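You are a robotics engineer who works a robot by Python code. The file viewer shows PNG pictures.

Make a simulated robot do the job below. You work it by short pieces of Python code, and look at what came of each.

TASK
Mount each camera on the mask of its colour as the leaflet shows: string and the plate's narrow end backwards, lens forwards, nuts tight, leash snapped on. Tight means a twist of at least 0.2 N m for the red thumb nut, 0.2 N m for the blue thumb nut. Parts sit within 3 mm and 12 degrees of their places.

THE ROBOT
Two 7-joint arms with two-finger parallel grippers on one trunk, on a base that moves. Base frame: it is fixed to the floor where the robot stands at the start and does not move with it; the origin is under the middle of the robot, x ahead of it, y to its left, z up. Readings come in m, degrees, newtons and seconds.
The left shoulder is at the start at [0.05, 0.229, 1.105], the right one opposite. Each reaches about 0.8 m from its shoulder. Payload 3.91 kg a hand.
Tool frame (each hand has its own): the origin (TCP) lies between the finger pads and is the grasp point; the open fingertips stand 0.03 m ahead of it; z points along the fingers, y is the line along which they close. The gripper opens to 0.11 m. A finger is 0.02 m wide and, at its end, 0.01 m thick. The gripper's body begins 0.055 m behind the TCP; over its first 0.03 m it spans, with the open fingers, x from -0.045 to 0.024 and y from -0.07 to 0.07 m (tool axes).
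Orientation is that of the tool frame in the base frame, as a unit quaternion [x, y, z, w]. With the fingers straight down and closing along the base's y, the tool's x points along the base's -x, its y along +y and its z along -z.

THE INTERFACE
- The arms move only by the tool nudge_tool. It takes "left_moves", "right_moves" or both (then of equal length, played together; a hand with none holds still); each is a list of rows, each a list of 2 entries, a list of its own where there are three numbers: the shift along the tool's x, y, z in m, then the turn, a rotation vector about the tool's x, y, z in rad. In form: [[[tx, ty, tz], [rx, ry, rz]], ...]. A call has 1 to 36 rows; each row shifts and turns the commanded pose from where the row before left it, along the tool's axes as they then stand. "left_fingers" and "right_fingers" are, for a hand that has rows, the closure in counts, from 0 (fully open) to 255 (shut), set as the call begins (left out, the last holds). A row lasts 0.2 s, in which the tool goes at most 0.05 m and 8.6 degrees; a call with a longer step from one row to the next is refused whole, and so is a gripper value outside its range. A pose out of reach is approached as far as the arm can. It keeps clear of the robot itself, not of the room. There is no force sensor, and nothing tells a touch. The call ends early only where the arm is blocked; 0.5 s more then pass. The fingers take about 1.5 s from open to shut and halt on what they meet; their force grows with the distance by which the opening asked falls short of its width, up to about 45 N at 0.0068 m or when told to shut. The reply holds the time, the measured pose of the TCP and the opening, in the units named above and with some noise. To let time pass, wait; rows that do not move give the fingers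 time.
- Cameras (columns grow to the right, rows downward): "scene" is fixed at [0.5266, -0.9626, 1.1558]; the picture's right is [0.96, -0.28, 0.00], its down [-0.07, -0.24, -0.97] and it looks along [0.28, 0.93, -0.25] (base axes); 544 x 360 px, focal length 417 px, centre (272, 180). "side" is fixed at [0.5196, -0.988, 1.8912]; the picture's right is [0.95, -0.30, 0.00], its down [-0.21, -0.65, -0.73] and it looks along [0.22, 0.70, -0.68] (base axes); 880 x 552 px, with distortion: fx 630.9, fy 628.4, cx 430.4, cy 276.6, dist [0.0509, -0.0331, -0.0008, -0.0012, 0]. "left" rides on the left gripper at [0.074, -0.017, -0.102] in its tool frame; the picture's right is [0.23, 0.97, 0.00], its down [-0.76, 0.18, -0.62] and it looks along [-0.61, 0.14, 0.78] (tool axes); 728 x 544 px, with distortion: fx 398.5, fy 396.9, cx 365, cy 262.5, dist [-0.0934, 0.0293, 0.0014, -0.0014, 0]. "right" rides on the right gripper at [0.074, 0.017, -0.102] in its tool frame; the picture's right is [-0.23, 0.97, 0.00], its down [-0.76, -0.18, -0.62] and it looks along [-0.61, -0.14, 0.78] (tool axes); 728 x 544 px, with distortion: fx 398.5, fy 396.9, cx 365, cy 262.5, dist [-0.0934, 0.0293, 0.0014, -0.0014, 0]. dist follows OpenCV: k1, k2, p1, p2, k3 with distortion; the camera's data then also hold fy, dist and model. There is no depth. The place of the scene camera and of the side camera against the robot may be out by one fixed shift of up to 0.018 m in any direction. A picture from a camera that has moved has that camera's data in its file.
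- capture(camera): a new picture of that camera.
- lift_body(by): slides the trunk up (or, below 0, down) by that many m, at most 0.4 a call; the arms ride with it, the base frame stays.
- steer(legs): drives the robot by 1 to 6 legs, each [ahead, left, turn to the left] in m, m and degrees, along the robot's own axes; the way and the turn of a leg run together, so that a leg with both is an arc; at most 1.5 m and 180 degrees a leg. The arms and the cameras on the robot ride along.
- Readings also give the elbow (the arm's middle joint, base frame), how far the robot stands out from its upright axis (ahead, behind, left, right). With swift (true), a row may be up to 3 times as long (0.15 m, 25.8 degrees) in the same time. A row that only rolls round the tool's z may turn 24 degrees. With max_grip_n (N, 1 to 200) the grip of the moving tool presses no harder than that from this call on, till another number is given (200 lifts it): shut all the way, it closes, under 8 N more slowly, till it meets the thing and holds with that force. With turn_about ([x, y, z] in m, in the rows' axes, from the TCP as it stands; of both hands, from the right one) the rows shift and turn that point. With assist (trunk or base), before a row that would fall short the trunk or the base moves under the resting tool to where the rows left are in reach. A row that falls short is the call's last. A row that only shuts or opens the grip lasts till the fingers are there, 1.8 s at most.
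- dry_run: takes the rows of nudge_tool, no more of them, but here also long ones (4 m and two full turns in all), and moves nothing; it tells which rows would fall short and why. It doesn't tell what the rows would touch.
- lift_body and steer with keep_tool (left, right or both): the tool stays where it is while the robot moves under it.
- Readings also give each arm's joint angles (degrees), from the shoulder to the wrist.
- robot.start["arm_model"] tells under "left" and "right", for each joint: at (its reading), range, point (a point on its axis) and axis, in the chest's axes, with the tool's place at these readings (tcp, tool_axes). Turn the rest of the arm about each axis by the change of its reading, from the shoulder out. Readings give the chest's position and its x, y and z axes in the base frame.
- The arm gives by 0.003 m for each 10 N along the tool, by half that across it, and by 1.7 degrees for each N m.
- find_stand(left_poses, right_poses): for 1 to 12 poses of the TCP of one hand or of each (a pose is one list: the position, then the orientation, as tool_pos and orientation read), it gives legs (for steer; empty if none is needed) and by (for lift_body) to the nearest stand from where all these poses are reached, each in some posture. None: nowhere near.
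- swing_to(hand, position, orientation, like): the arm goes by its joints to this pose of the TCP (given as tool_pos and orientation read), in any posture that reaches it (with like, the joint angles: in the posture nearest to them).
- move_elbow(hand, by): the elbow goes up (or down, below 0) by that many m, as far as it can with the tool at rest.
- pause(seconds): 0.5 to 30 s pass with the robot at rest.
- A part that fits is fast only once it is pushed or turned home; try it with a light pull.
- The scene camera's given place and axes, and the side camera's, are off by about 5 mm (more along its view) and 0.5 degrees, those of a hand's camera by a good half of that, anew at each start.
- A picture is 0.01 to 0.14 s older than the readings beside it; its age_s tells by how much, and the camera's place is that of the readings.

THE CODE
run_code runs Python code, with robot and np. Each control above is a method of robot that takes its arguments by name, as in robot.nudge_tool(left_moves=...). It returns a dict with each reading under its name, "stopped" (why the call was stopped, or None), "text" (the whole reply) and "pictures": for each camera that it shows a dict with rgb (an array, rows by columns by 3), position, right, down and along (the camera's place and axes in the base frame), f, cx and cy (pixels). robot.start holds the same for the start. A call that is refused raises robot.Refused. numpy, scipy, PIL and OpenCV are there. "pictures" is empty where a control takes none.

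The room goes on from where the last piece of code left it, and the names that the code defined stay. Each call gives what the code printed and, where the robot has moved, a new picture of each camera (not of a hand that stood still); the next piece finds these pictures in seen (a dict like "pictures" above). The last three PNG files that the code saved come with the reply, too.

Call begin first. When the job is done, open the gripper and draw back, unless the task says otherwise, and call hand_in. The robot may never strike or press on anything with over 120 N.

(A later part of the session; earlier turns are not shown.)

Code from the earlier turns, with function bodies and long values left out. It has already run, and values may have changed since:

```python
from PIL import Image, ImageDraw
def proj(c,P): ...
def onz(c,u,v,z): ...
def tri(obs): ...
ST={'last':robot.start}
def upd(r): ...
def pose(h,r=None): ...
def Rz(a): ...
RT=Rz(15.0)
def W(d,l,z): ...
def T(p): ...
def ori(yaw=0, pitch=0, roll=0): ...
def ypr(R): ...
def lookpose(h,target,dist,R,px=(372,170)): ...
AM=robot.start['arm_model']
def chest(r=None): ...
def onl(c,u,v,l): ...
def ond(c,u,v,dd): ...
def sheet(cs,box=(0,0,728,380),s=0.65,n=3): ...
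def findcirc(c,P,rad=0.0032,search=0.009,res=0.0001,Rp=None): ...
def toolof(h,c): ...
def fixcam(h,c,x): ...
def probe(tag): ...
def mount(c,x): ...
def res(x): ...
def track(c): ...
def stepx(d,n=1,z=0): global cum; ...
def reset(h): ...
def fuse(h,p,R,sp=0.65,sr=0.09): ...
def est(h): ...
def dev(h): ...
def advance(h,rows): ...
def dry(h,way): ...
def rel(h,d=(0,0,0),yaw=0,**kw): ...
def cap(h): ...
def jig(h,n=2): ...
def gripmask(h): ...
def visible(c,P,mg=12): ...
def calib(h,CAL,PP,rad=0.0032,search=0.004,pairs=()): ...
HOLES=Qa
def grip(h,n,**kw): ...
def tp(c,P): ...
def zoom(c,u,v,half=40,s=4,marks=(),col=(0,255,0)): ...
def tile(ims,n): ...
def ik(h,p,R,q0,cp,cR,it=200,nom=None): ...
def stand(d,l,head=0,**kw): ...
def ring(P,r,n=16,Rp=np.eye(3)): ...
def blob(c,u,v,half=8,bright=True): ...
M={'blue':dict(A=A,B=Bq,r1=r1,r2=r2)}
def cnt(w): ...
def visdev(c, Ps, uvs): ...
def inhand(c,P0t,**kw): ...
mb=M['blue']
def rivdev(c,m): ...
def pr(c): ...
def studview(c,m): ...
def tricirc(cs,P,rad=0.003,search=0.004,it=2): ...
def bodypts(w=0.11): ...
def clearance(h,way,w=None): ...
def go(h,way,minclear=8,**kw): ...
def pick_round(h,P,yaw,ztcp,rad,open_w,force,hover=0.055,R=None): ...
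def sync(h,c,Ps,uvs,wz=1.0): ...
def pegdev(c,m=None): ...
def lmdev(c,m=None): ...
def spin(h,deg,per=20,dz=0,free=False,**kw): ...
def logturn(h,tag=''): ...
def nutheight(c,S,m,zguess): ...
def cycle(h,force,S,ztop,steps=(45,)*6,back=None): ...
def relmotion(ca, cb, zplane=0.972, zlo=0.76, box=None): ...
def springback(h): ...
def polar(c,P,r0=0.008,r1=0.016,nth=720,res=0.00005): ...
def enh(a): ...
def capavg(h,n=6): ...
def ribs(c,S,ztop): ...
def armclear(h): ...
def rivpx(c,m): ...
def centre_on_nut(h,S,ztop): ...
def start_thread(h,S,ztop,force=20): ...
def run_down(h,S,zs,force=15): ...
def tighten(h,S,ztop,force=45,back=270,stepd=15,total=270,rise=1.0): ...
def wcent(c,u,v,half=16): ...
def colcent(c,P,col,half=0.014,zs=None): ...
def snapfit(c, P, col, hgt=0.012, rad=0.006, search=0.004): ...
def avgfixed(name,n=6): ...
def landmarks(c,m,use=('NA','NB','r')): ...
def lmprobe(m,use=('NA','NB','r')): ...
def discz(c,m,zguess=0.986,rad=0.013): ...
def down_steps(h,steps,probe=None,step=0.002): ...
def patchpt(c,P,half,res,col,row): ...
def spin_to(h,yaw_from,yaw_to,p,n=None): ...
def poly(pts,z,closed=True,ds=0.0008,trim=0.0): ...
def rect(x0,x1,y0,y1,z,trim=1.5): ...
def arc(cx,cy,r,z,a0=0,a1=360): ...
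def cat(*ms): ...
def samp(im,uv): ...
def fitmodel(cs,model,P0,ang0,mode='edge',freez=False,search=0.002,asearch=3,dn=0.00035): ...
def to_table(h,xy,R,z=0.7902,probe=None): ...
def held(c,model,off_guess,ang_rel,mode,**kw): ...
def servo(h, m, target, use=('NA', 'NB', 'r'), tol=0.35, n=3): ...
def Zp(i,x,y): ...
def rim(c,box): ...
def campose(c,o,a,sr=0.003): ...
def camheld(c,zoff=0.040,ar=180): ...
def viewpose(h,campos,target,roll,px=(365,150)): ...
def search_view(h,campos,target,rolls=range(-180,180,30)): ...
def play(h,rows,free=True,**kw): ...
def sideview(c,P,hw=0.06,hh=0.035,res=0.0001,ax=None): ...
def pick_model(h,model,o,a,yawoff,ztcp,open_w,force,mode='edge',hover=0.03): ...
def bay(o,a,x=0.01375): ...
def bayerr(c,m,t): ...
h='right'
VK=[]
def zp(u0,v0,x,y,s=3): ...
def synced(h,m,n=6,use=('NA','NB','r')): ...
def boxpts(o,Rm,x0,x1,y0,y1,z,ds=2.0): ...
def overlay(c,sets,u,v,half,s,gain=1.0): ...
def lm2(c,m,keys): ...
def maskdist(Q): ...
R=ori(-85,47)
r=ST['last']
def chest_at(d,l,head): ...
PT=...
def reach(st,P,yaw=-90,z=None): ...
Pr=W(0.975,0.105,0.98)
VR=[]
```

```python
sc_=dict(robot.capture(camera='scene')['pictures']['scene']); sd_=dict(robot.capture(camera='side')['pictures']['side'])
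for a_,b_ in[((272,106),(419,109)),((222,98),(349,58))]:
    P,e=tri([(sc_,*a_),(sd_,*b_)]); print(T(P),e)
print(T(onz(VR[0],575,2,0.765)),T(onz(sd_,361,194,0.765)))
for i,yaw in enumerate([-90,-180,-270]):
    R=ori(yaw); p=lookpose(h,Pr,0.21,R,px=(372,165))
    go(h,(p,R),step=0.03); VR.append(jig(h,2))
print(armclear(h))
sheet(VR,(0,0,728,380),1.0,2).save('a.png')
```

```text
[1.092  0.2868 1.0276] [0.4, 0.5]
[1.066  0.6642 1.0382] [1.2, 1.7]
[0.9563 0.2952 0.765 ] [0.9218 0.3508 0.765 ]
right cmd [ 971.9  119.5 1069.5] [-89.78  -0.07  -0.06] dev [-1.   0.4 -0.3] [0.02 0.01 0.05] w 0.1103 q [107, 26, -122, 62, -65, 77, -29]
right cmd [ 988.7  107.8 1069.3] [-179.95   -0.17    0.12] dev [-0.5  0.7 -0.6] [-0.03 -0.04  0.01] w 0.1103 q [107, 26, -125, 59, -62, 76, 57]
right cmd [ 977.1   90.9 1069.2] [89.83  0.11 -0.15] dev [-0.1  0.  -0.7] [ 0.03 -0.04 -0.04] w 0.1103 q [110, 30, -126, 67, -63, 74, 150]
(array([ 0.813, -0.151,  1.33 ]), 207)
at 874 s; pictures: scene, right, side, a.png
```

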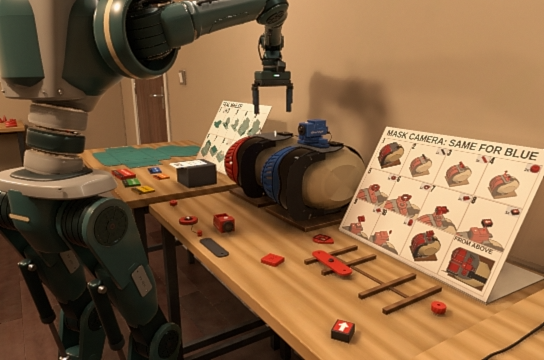

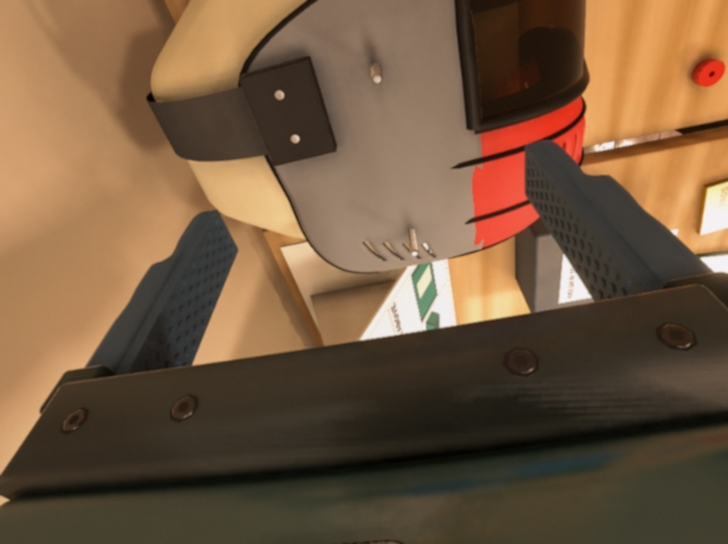

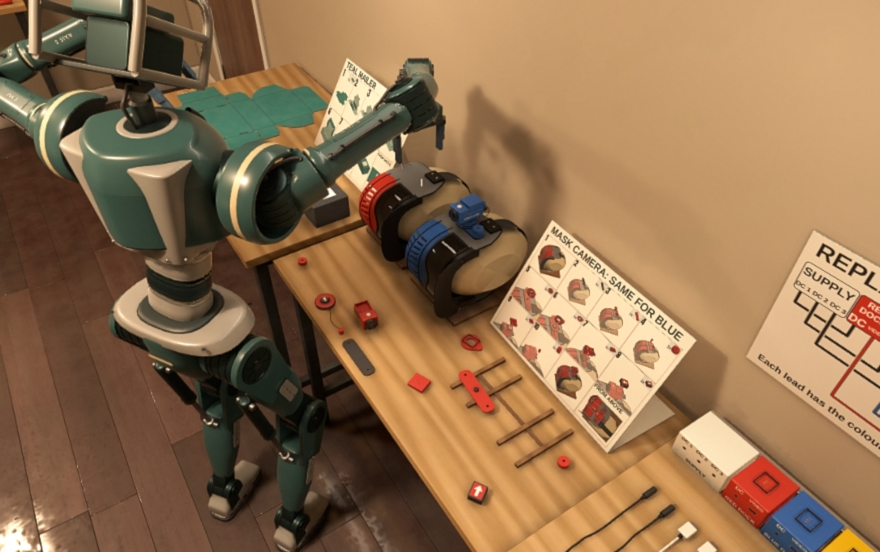

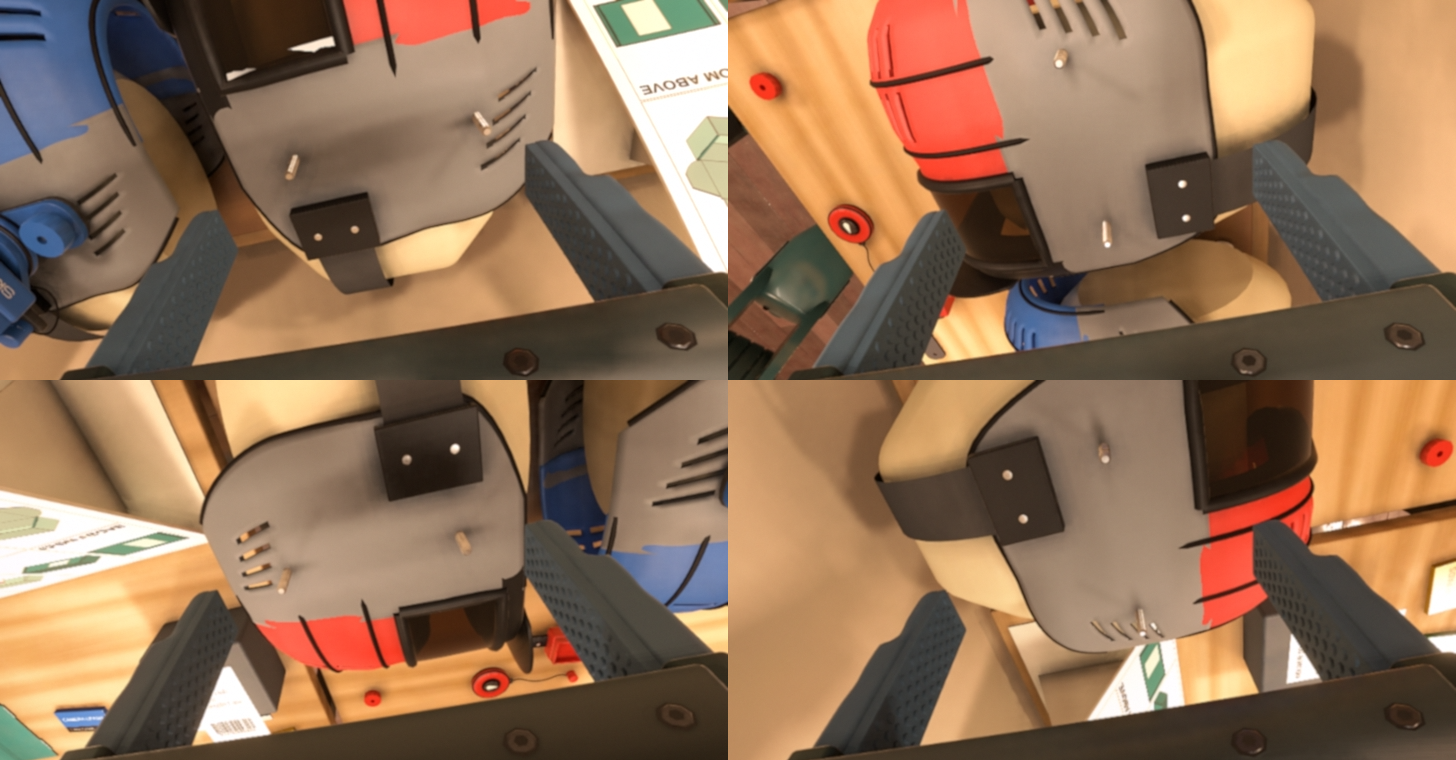

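```python
G=dict(r1=[(354,229),(454,184),(407,80),(295,139)],r2=[(318,237),(458,218),(455,69),(279,95)],A=[(489,131),(330,63),(281,210),(465-50,254)],B=[(290,177),(379,243),(465,170),(377,79)])
mr={}
for k in('r1','r2'):
    ob=[(c,*blob(c,*blob(c,*u,half=9),half=9)) for c,u in zip(VR,G[k])]; mr[k],e=tri(ob); print(k,1000*T(mr[k]),e)
ims=[]
for k in('A','B'):
    P,e=tri([(c,*u) for c,u in zip(VR,G[k])]); print(k,1000*T(P),e)
    P,e,vs=tricirc(VR,P,rad=0.0019,search=0.0015); mr[k]=P; print(k,1000*T(P),e)
    ims+=[zoom(c,*proj(c,P)[0],20,9,proj(c,P)) for c in VR]
tile(ims,4).save('a.png')
for m in(mb,mr):
    v=T(m['A']-m['B']); ax=np.degrees(np.arctan2(v[1],v[0]))-90; ce=(m['A']+m['B'])/2
    print('span',1000*np.linalg.norm(v),'axis',ax,[ (1000*Rz(-ax)@T(m[k]-ce)).round(1) for k in('r1','r2')],T(ce))
```

```text
r1 [1012.353    83.4942  975.7641] [0.4, 0.9, 0.5, 0.4]
r2 [1012.5092   61.2913  975.8087] [0.4, 0.9, 0.6, 0.5]
A [965.3981 159.1698 988.6676] [1.5, 0.9, 1.5, 0.3]
A [965.4222 158.9141 988.4248] [0.6, 0.2, 0.2, 0.6]
B [966.6707  62.4876 988.0202] [1.1, 1.0, 0.6, 0.9]
B [966.2839  62.0575 989.0594] [0.4, 0.5, 0.5, 0.8]
span 96.9718396842495 axis 0.4538024123230002 [array([ 46.2, -27.1, -12.5]), array([ 46.3, -49.3, -12.5])] [ 0.9677 -0.1353  0.9885]
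span 96.86244226807896 axis 0.5096897216426868 [array([ 46.3, -27.4, -13. ]), array([ 46.2, -49.6, -12.9])] [0.9659 0.1105 0.9887]
at 874 s; pictures: a.png
```

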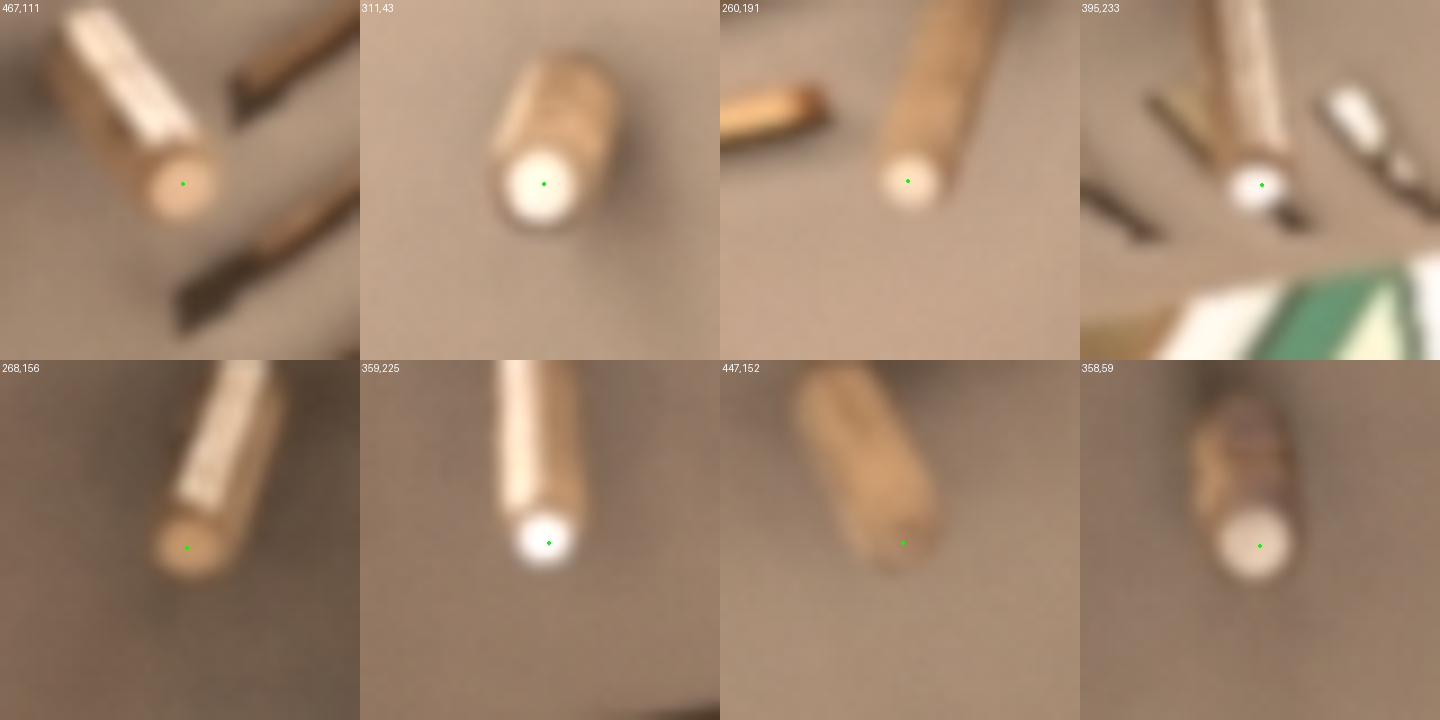

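```python
cr=(mr['A']+mr['B'])/2; cr[2]=0.9885; axr=0.48; Rr=RT@Rz(axr)
cr=cr+Rr@np.array([0,-0.0001,0])
mr['A']=cr+Rr@[0,0.0485,0]; mr['B']=cr+Rr@[0,-0.0485,0]
mr['r1']=(mr['r1']+cr+Rr@[0.0462,-0.0271,-0.0125])/2; mr['r2']=(mr['r2']+cr+Rr@[0.0463,-0.0493,-0.0125])/2
M['red']=mr; print({k:T(v) for k,v in mr.items()})
print(T(onz(VK[2],216,66,0.7634)))
for st in[(0.28,-0.005,32),(0.25,-0.005,32),(0.30,-0.005,20),(0.28,-0.005,15)]:
    print(st,{k:reach(st,W(*v)) for k,v in PT.items() if k in('pad','bar','snap','disc','cam')},reach(st,W(0.616,-0.203,0.9)),reach(st,W(0.616,-0.203,1.0)))
```

```text
{'r1': array([1.0123, 0.0836, 0.9759]), 'r2': array([1.0125, 0.0614, 0.9759]), 'A': array([0.9654, 0.1589, 0.9885]), 'B': array([0.9663, 0.0619, 0.9885])}
[ 0.6265 -0.2474  0.7634]
(0.28, -0.005, 32) {'pad': (18, 124), 'bar': (29, 75), 'disc': (30, 113), 'snap': (21, 122), 'cam': (29, 114)} (1, 142) None
(0.25, -0.005, 32) {'pad': (23, 120), 'bar': (31, 67), 'disc': (34, 109), 'snap': (25, 118), 'cam': (34, 109)} (6, 137) None
(0.3, -0.005, 20) {'pad': (21, 122), 'bar': (40, 75), 'disc': (36, 107), 'snap': (25, 118), 'cam': (34, 109)} (4, 139) None
(0.28, -0.005, 15) {'pad': (26, 117), 'bar': (46, 67), 'disc': (40, 100), 'snap': (31, 112), 'cam': (41, 102)} (10, 133) (1, 142)
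at 874 s; pictures: none, as the robot has not moved
```

```python
go(h,[(W(0.93,0.06,1.13),ori(-200)),(W(0.80,0.0,1.13),ori(-120)),(W(0.78,-0.02,1.13),ori(-90))],step=0.035)
stand(0.275,-0.005,18)
print(T(pose(h)[0]),ypr(pose(h)[1]))
way=[(W(0.70,-0.20,1.0),ori(-90)),(W(0.67,-0.203,0.89),ori(-90)),(W(0.62,-0.203,0.845),ori(-90))]
go(h,way,step=0.03,fingers=cnt(0.06)); c=jig(h,2); print(armclear(h))
```

```text
right cmd [ 779.2  -19.2 1129.8] [-89.74  -0.13   0.17] dev [-0.2  0.1 -0. ] [ 0.01 -0.01  0.01] w 0.1103 q [122, 62, -111, 126, -74, 88, 3]
chest [ 0.2747 -0.0059  1.245 ] head 18.1 hands [0.5134 0.3299 1.22  ] [ 0.6876 -0.1226  1.1297]
[ 0.6876 -0.1226  1.1297] [-104.0273   -0.1607    0.1634]
right cmd [ 619.5 -203.6  845.4] [-89.9   -0.08  -0.06] dev [-0.1 -0.1  0.1] [0.01 0.01 0.02] w 0.0603 q [77, 72, -125, 127, -126, 57, -4]
(array([ 0.587, -0.449,  1.206]), 181)
at 887 s; pictures: scene, right, left, side
```

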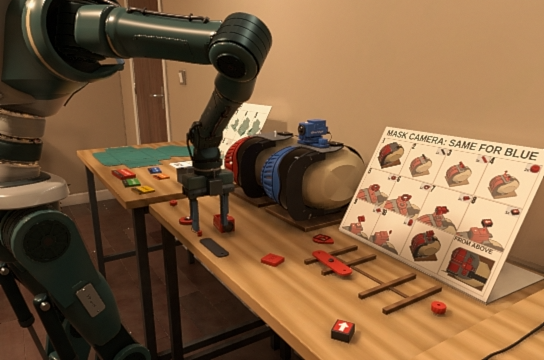

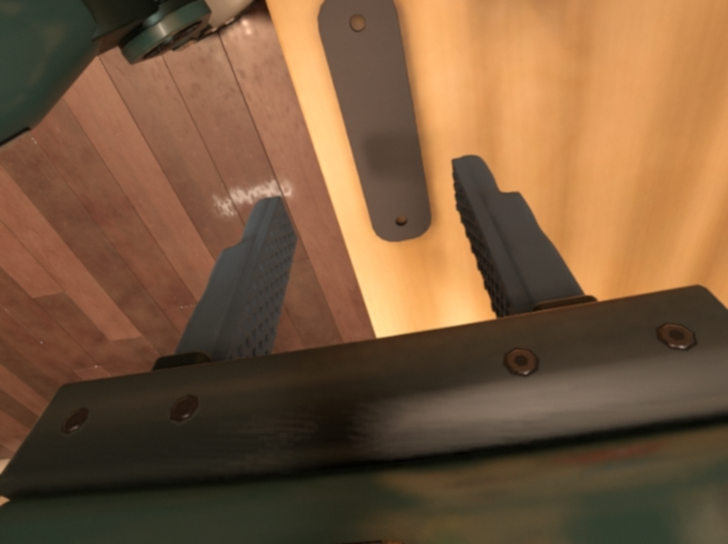

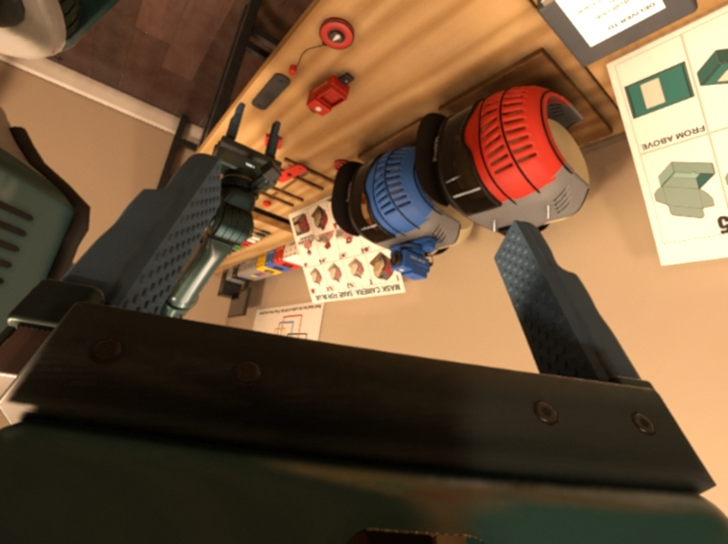

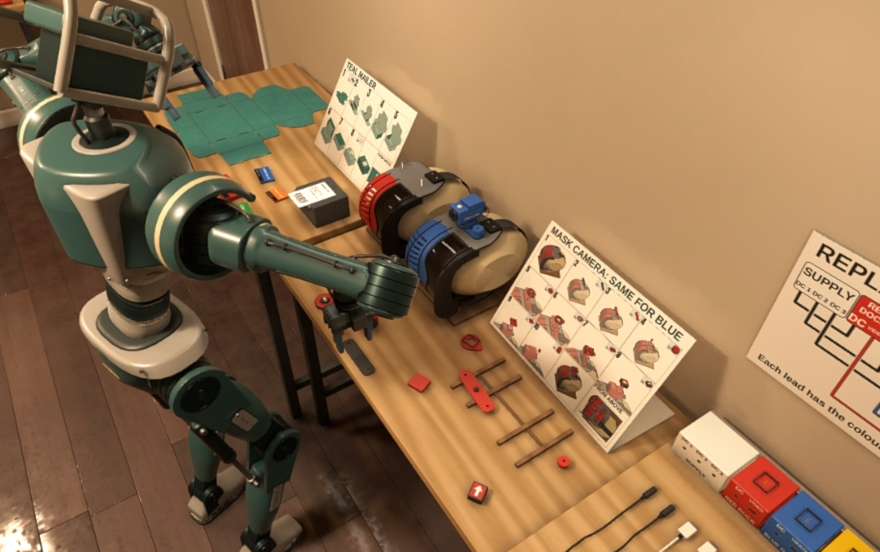

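```python
H1,s1,v1=findcirc(c,onz(c,357,22,0.7634),rad=0.0032,search=0.002); H2,s2,v2=findcirc(c,onz(c,402,221,0.7634),rad=0.0032,search=0.002)
v=T(H1-H2); ax=np.degrees(np.arctan2(v[1],v[0])); Pp=(H1+H2)/2; print(T(H1),T(H2),np.linalg.norm(v),ax,T(Pp))
R=ori(ax-180)
go(h,(np.r_[Pp[:2],0.805],R),step=0.012,fingers=cnt(0.046)); c=jig(h,1)
H1b,s1,v3=findcirc(c,H1,rad=0.0032,search=0.002); H2b,s2,v4=findcirc(c,H2,rad=0.0032,search=0.002); print(1000*T(H1b-H1),1000*T(H2b-H2))
tile([Image.fromarray(x) for x in(v1,v2,v3,v4)],4).save('a.png')
```

```text
[ 0.6264 -0.1512  0.7634] [ 0.6274 -0.2479  0.7634] 0.09671969586631053 90.62363596295833 [ 0.6269 -0.1995  0.7634]
right cmd [ 627.3 -199.   804.8] [-89.37  -0.    -0.03] dev [ 1.8  2.3 -0.8] [0.02 0.13 0.05] w 0.0462 q [72, 65, -124, 119, -128, 52, -3]
[-0.35   0.075  0.   ] [-0.65 -0.15  0.  ]
at 889 s; pictures: scene, right, side, a.png
```

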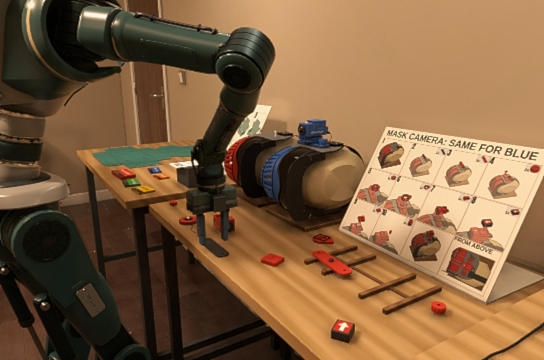

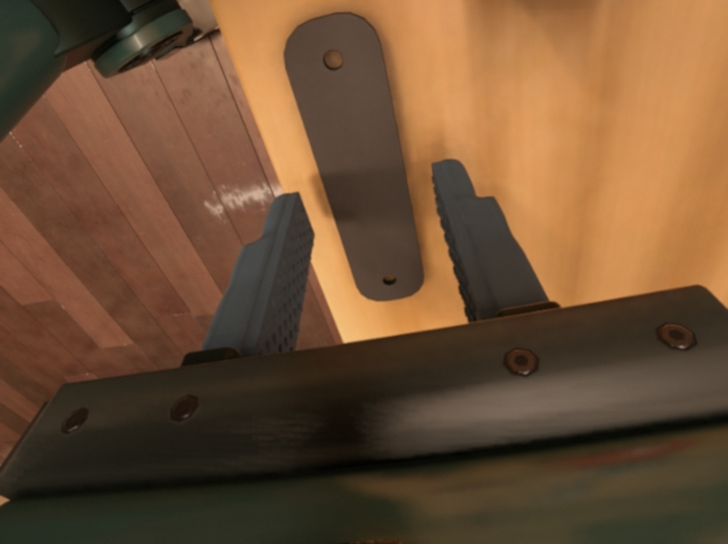

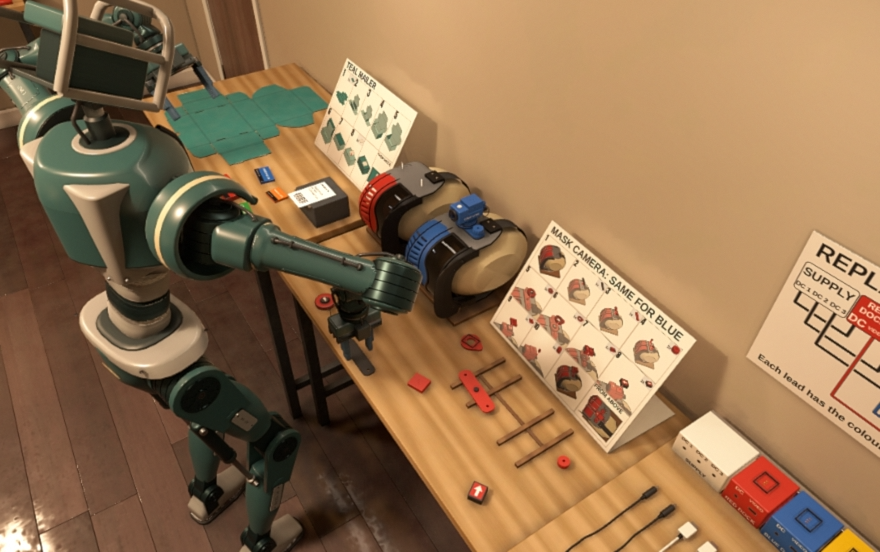

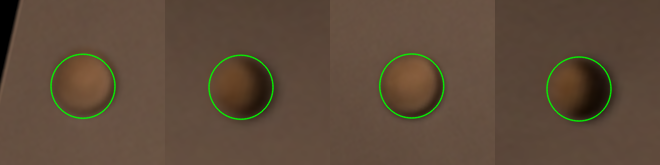

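```python
Pp=(H1b+H2b)/2
to_table(h,Pp,R); c=cap(h); print(dev(h))
print('w',grip(h,255,max_grip_n=20))
rel(h,(0,0,5),step=0.0025,quiet=True); rel(h,(0,0,25),step=0.01,quiet=True); c=jig(h,1)
def holes_in_hand(c,z,rad=0.0032):
    t1,v1=inhand(c,[0.0485,0,z],rad=rad,search=0.003); t2,v2=inhand(c,[-0.0485,0,z],rad=rad,search=0.003)
    print('holes',(1000*t1).round(2),(1000*t2).round(2),'span',round(1000*np.linalg.norm(t1-t2),2)); return t1,t2,[Image.fromarray(v1),Image.fromarray(v2)]
t1,t2,vs=holes_in_hand(c,0.0266); tile(vs,2).save('a.png')
```

```text
right cmd [ 626.4 -199.6  790.2] [-89.38  -0.     0.  ] dev [-0.7  0.8  0.8] [-0.34 -0.12  0.06] w 0.0462 q [69, 64, -124, 118, -131, 51, -1]
(array([-0.6597,  0.75  ,  0.8   ]), array([-0.3418, -0.1202,  0.0636]))
w 0.0315
holes [48.45 -0.35 26.6 ] [-47.67   0.37  26.6 ] span 96.13
at 896 s; pictures: scene, right, side, a.png
```

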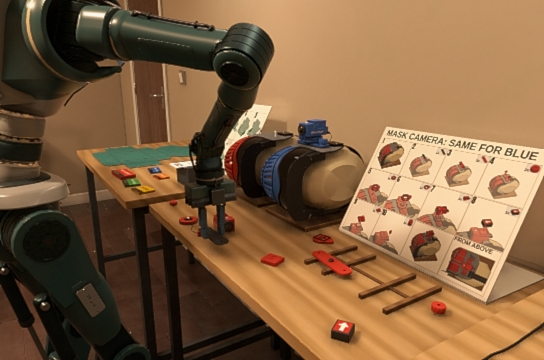

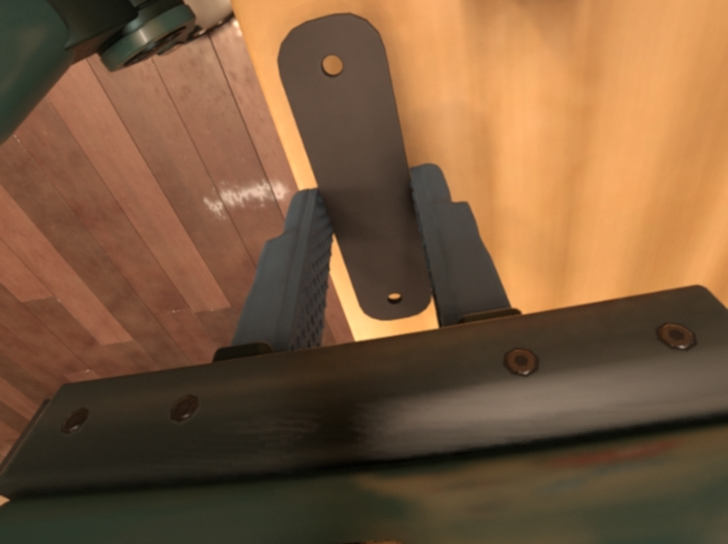

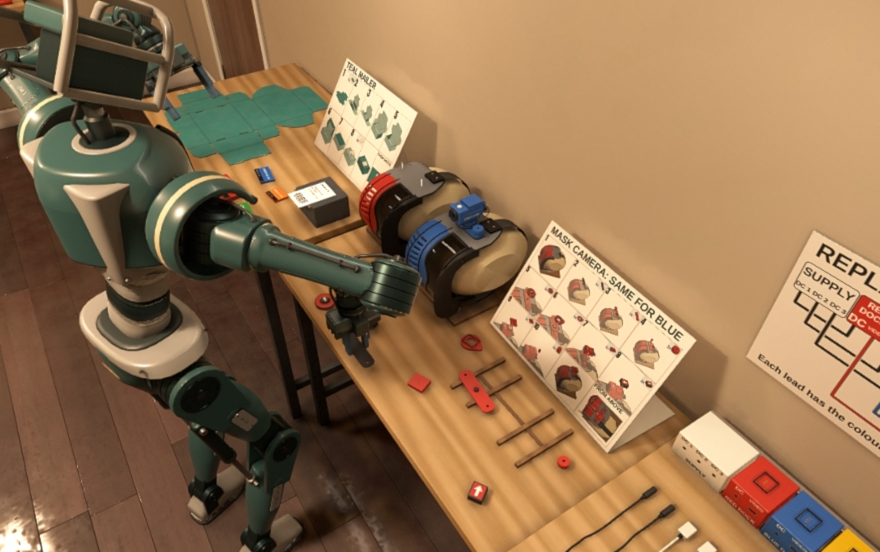

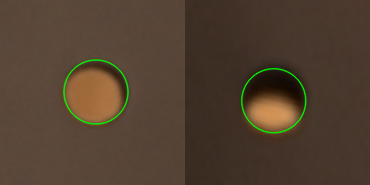

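```python
go(h,[(W(0.64,-0.2,0.86),R),(W(0.70,-0.2,0.98),R),(W(0.72,-0.13,1.12),ori(-100))],step=0.025)
stand(0.352,-0.005,32)
c=cap(h); t1,t2,vs=holes_in_hand(c,0.0275)
def on_studs(m,t1,t2):
    v=T(m['A']-m['B']); ax=np.degrees(np.arctan2(v[1],v[0])); d=t1-t2; ar=-np.degrees(np.arctan2(d[1],d[0]))
    R=ori(ax-180-ar); cen_t=t1-d/np.linalg.norm(d)*0.0485*0.5-(d*0.25); 
    cen_t=0.7*(t1-d/np.linalg.norm(d)*0.0485)+0.3*(t2+d/np.linalg.norm(d)*0.0485)
    return (m['A']+m['B'])/2-R@cen_t,R
p,R=on_studs(mr,t1,t2); print(T(p),ypr(R),np.round(1000*T(p+R@t1-mr['A']),1),np.round(1000*T(p+R@t2-mr['B']),1))
go(h,[(np.r_[p[:2],1.08],R)],step=0.025); go(h,(np.r_[p[:2],1.026],R),step=0.01); c=jig(h,1); studview(c,mr)
```

```text
right cmd [ 719.5 -128.8 1121.3] [-99.78  -0.13   0.14] dev [-0.1  0.3  0.3] [ 0.02 -0.03  0.04] w 0.0315 q [110, 63, -100, 120, -78, 92, -6]
chest [ 0.3517 -0.0059  1.2443] head 32.2 hands [0.503  0.38   1.2199] [ 0.8137 -0.017   1.1224]
holes [48.32 -0.4  27.5 ] [-48.58   0.18  27.5 ] span 96.9
[0.966  0.1105 1.016 ] [-89.86  -0.     0.  ] [ 0. -0.  0.] [-0.   0.1 -0. ]
right cmd [ 965.2  109.6 1080.2] [-89.88   0.07   0.05] dev [-0.3 -0.3  0.1] [-0.02 -0.02 -0.01] w 0.0315 q [99, 32, -101, 67, -81, 87, -24]
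right cmd [ 965.6  111.2 1025.7] [-89.87   0.08  -0.01] dev [-0.4  0.8 -0.4] [-0.08  0.01 -0.01] w 0.0315 q [93, 32, -102, 67, -83, 82, -24]
rivets seen-mapped [[0.43, -0.97], [0.58, -0.84]]
at 907 s; pictures: scene, right, left, side, a.png
```

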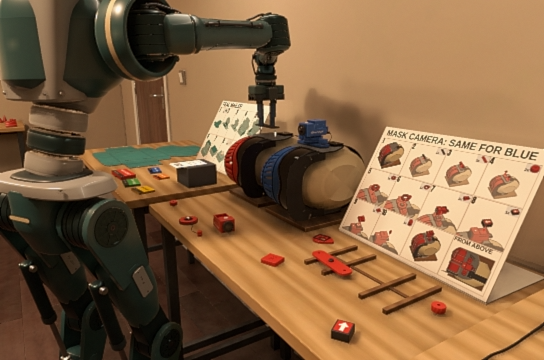

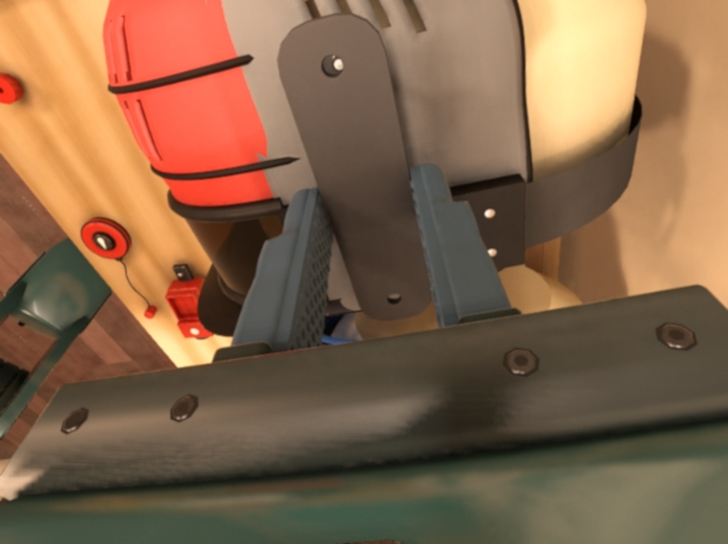

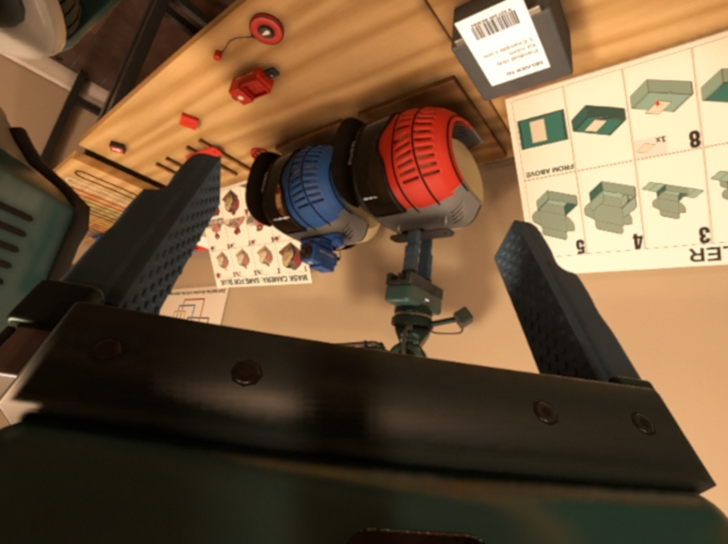

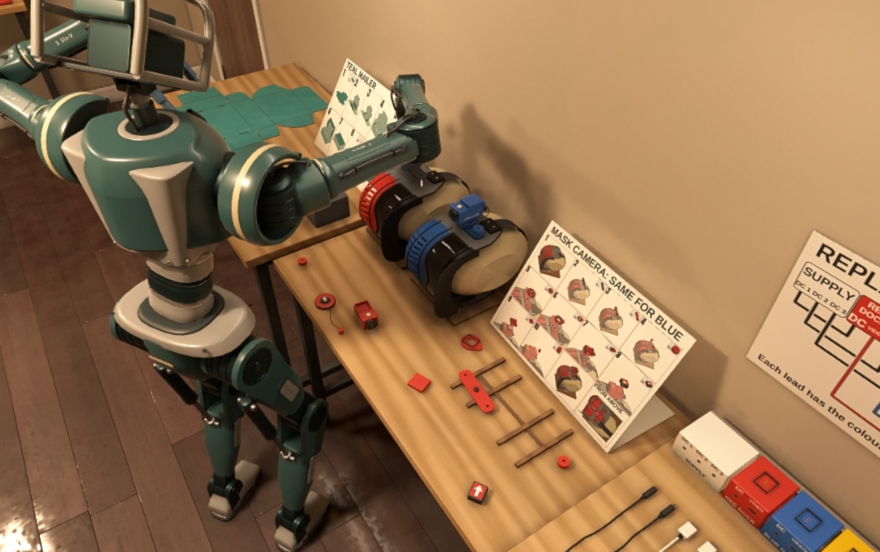

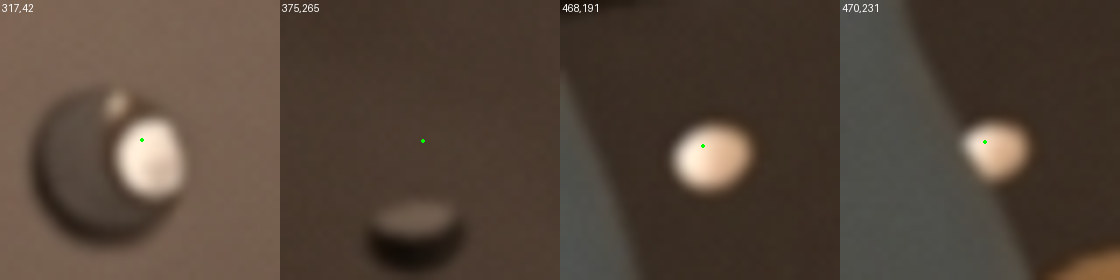

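```python
def lm_stud(c,m,keys=('A',)):
    Ps,uv=rivpx(c,m)
    for k in keys:
        u=proj(c,m[k])[0]; Pw,s_,v=findcirc(c,m[k],rad=0.0019,search=0.002); Ps.append(m[k]); uv.append(proj(c,Pw)[0])
    return Ps,uv
def truep(c,m,f):
    Ps,uv=f(c,m); x,res=visdev(c,Ps,uv); return c['tp']+x,float(np.abs(res).max()),len(Ps)
def servo2(h,m,target,f,tol=0.3,n=3):
    for i in range(n):
        c=cap(h); tp,res,k=truep(c,m,f); e=1000*T(target-tp); print('servo err',e.round(2),k,round(res,1))
        if np.hypot(e[0],e[1])<tol and abs(e[2])<1: break
        rel(h,(e[0],e[1],e[2] if abs(e[2])>0.8 else 0),free=False,quiet=True,step=0.003)
    return c
def mkprobe(m,f):
    def g(c):
        tp,res,k=truep(c,m,f); return (1000*T(tp-(m['A']+m['B'])/2*[1,1,0])).round(1).tolist(),k,round(res,1)
    return g
c=servo2(h,mr,np.r_[p[:2],1.0215],lm_stud,n=4)
prs=mkprobe(mr,lm_stud)
c=down_steps(h,[1.5,1.5,1.5,2],prs); studview(c,mr)
```

```text
servo err [ 1.19 -1.67 -3.78] 3 0.3
servo err [-0.07  0.59  0.19] 3 0.9
servo err [-0.54 -0.12  0.58] 3 1.8
servo err [-0.48 -0.11  0.59] 3 1.8
z 1020.2 dev [ 0.   0.9 -0. ] rot [-0.02 -0.05  0.02] w 0.0315 ([-0.2, 0.8, 1020.1], 3, 1.0)
z 1018.7 dev [1.  0.7 0.3] rot [-0.11 -0.12  0.02] w 0.0315 ([-0.2, 0.8, 1018.5], 3, 1.3)
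z 1017.2 dev [ 1.9  0.7 -0.1] rot [-0.02 -0.05  0.02] w 0.0315 ([0.5, 0.3, 1016.7], 3, 1.7)
z 1015.2 dev [ 0.4 -0.7  0.6] rot [-0.02 -0.05  0.02] w 0.0315 ([0.1, -0.4, 1015.2], 3, 1.1)
rivets seen-mapped [[-0.34, -0.99], [0.39, -0.91]]
at 912 s; pictures: scene, right, side, a.png
```

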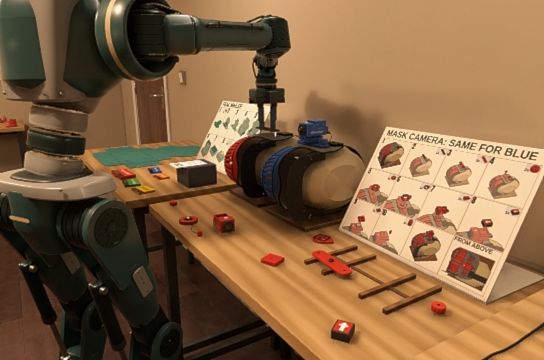

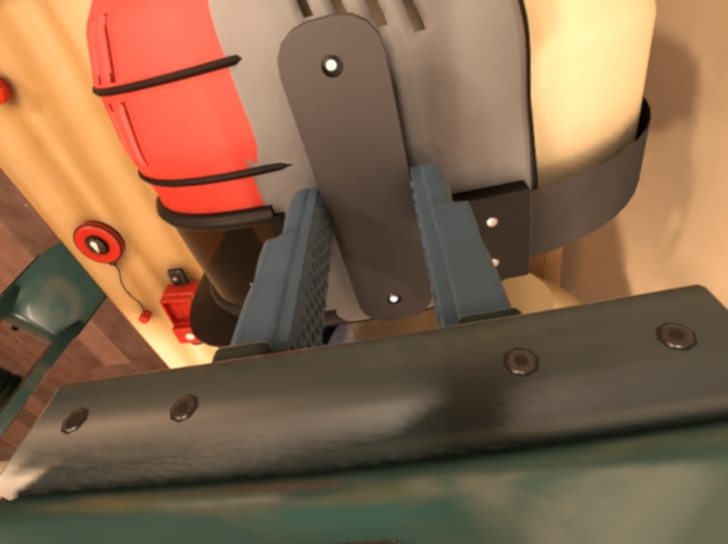

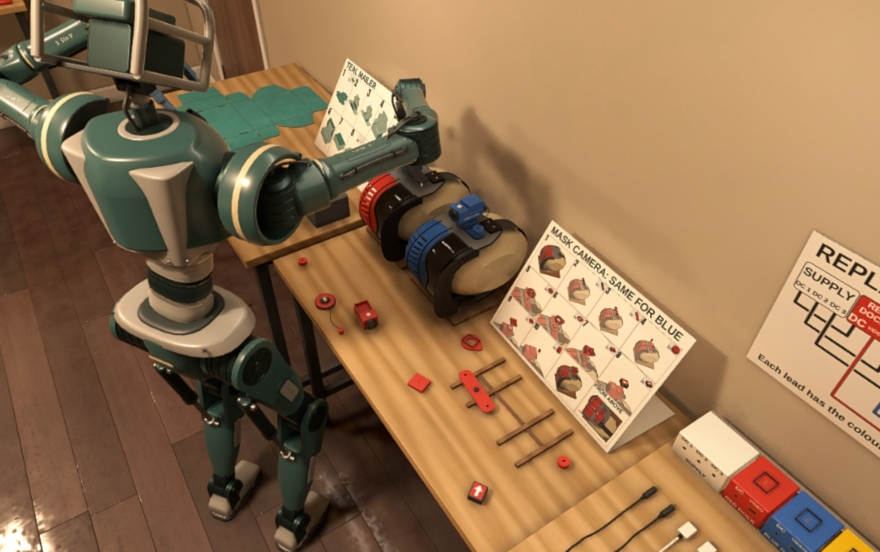

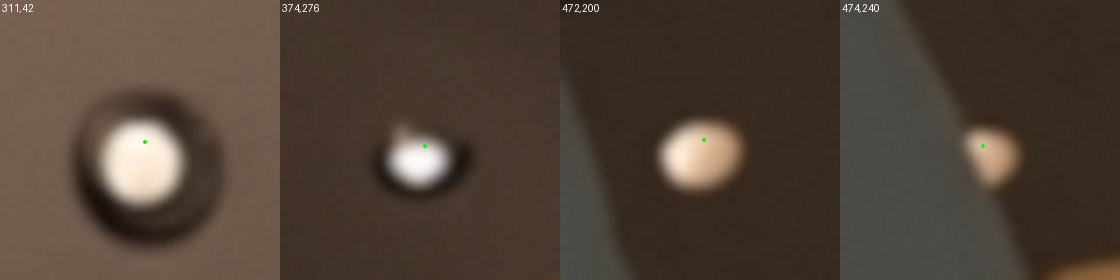

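```python
def lm_studs(c,m):
    Ps,uv=lm_stud(c,m,('A','B')); keep=[i for i,P in enumerate(Ps) if not np.allclose(P,m['r2'])]; return [Ps[i] for i in keep],[uv[i] for i in keep]
prs=mkprobe(mr,lm_studs)
c=down_steps(h,[4,4,4,3,1.5,1,1],prs)
```

```text
z 1011.2 dev [ 0.7 -0.2  0.5] rot [-0.11 -0.12  0.02] w 0.0315 ([-0.5, -0.0, 1011.0], 3, 0.3)
z 1007.2 dev [1.  0.5 0.3] rot [-0.09  0.04  0.02] w 0.0315 ([-0.3, -1.6, 1004.7], 3, 2.0)
z 1003.2 dev [0.2 0.7 0.4] rot [-0.09  0.04  0.02] w 0.0315 ([-1.3, -1.8, 1001.3], 3, 3.6)
z 1000.2 dev [ 1.1  0.8 -0.2] rot [-0.02 -0.05  0.02] w 0.0315 ([-0.1, 0.1, 998.7], 3, 0.2)
z 998.7 dev [0.3 0.8 0.2] rot [-0.02 -0.05  0.02] w 0.0315 ([-0.0, -0.5, 997.4], 3, 0.4)
z 997.7 dev [0.3 0.7 0.6] rot [-0.09  0.04  0.02] w 0.0315 ([0.0, 0.1, 996.9], 3, 0.3)
z 996.7 dev [0.3 0.8 1.6] rot [-0.09  0.04  0.02] w 0.0315 ([0.0, 0.1, 996.9], 3, 0.2)
at 917 s; pictures: scene, right, side
```

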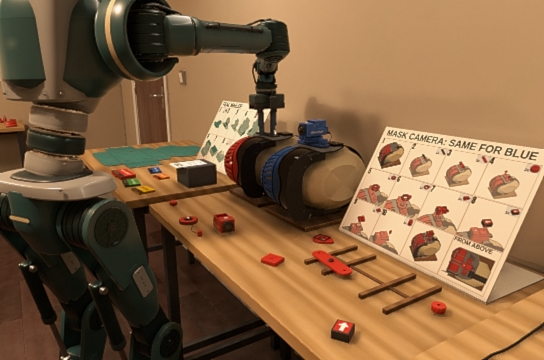

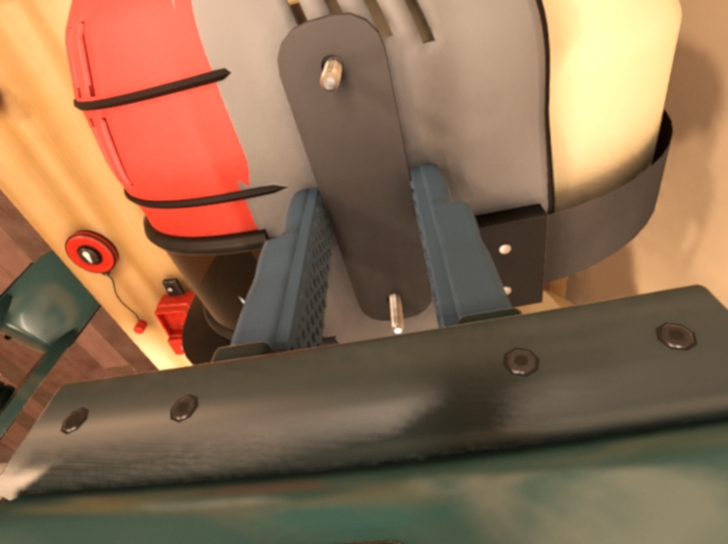

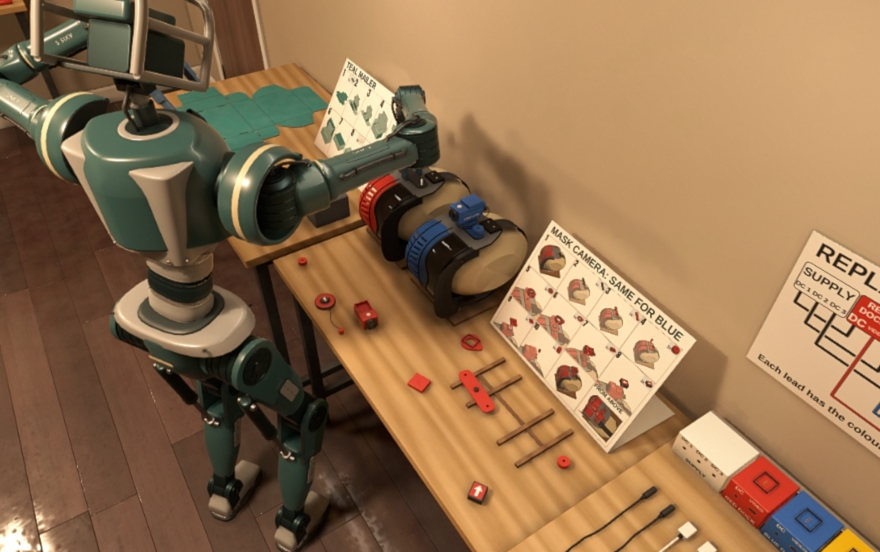

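```python
rel(h,(0,0,1),quiet=True,free=False); print(grip(h,cnt(0.039)))
rel(h,(0,0,10),step=0.004,quiet=True,free=False); reset(h); rel(h,(0,0,40),step=0.015,quiet=True); cRp=jig(h,1)
v=T(HOLES[0]-HOLES[1]); ax=np.degrees(np.arctan2(v[1],v[0])); Pb=(HOLES[0]+HOLES[1])/2; print(T(Pb),ax)
R=ori(ax-180)
go(h,[(W(0.92,0.08,1.13),ori(-90)),(W(0.78,-0.08,1.13),ori(-90)),(W(0.76,-0.38,1.03),R),(np.r_[Pb[:2],0.835],R)],step=0.035,fingers=cnt(0.05)); c=jig(h,1); print(armclear(h))
H1,s1,v1=findcirc(c,HOLES[0],rad=0.0032,search=0.003); H2,s2,v2=findcirc(c,HOLES[1],rad=0.0032,search=0.003); print(T(H1),T(H2),np.linalg.norm(H1-H2))
tile([Image.fromarray(v1),Image.fromarray(v2),zoom(cRp,364,150,150,2)],3).save('a.png')
```

```text
0.0392
[ 0.798  -0.4322  0.7744] 84.91277685900614
right cmd [ 796.5 -433.7  834.1] [-94.71  -0.     0.  ] dev [-0.1 -0.1 -0. ] [0.   0.   0.01] w 0.0502 q [112, 123, -139, 95, -106, 62, -72]
(array([ 0.54 , -0.473,  1.172]), 161)
[ 0.8012 -0.3844  0.774 ] [ 0.7928 -0.4805  0.7748] 0.096445494467283
at 928 s; pictures: scene, right, side, a.png
```

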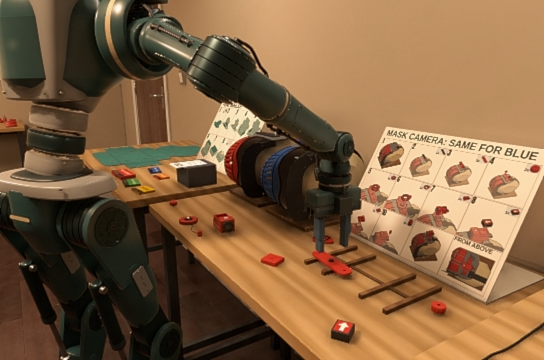

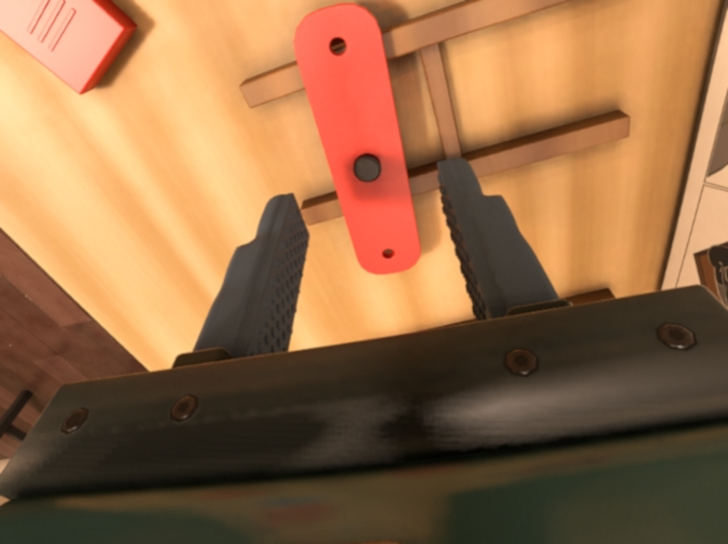

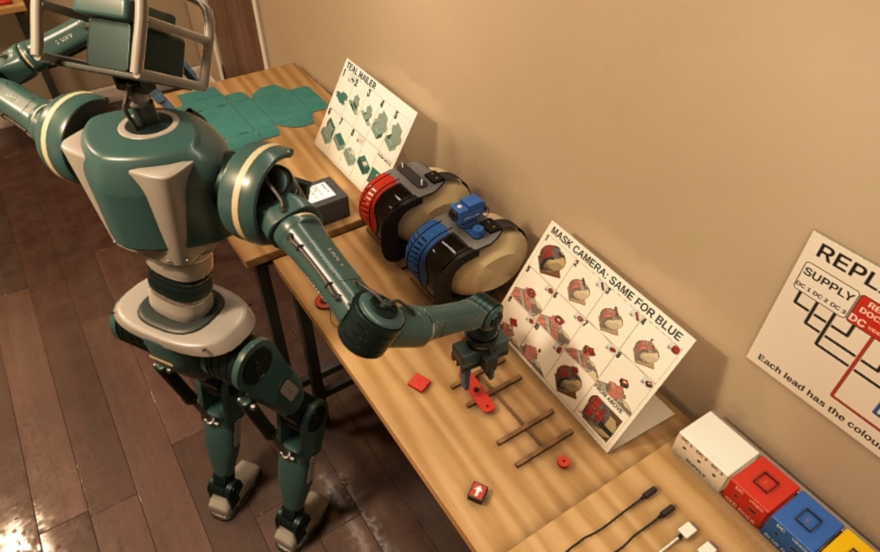

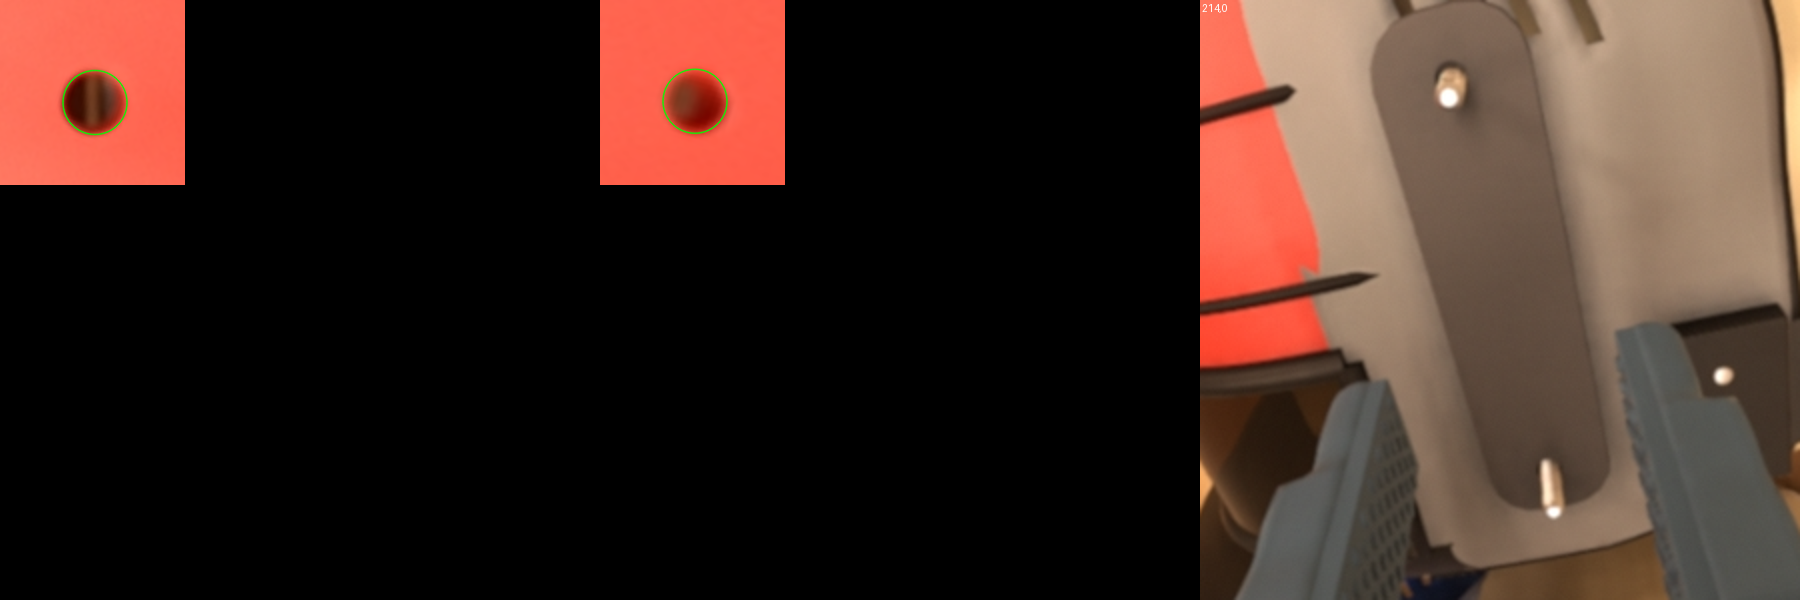

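```python
H1[2]=H2[2]=0.775
H1,s1,v1=findcirc(c,H1,rad=0.0032,search=0.002); H2,s2,v2=findcirc(c,H2,rad=0.0032,search=0.002)
v=T(H1-H2); ax=np.degrees(np.arctan2(v[1],v[0])); Pb=(H1+H2)/2; R=ori(ax-180); print(T(Pb),ax,np.linalg.norm(v))
go(h,(np.r_[Pb[:2],0.810],R),step=0.01,fingers=cnt(0.042)); c=jig(h,1)
H1,s1,v1=findcirc(c,H1,rad=0.0032,search=0.002); H2,s2,v2=findcirc(c,H2,rad=0.0032,search=0.002); Pb=(H1+H2)/2; print(1000*T(Pb-c['tp']))
go(h,(np.r_[Pb[:2],0.8003],R),step=0.004,check=False,free=False)
print('w',grip(h,255,max_grip_n=25))
rel(h,(0,0,5),step=0.0025,quiet=True); rel(h,(0,0,30),step=0.01,quiet=True); c=jig(h,1)
t1,t2,vs=holes_in_hand(c,0.0253); tile(vs,2).save('a.png')
```

```text
[ 0.7971 -0.4323  0.775 ] 84.9397425334308 0.09639948757009148
right cmd [ 796.9 -432.2  809.8] [-95.08  -0.03  -0.03] dev [-0.7  0.1 -0.7] [ 0.15  0.11 -0.1 ] w 0.0423 q [115, 122, -146, 91, -106, 57, -72]
[  0.5427   0.3754 -34.7819]
right cmd [ 797.6 -432.4  800.3] [-95.06  -0.     0.  ] dev [1.5 0.5 0.7] [ 0.19  0.13 -0.12] w 0.0423 q [123, 127, -146, 90, -111, 63, -74]
w 0.0309
holes [47.85 -0.22 25.3 ] [-49.07  -0.02  25.3 ] span 96.93
at 935 s; pictures: scene, right, side, a.png
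```

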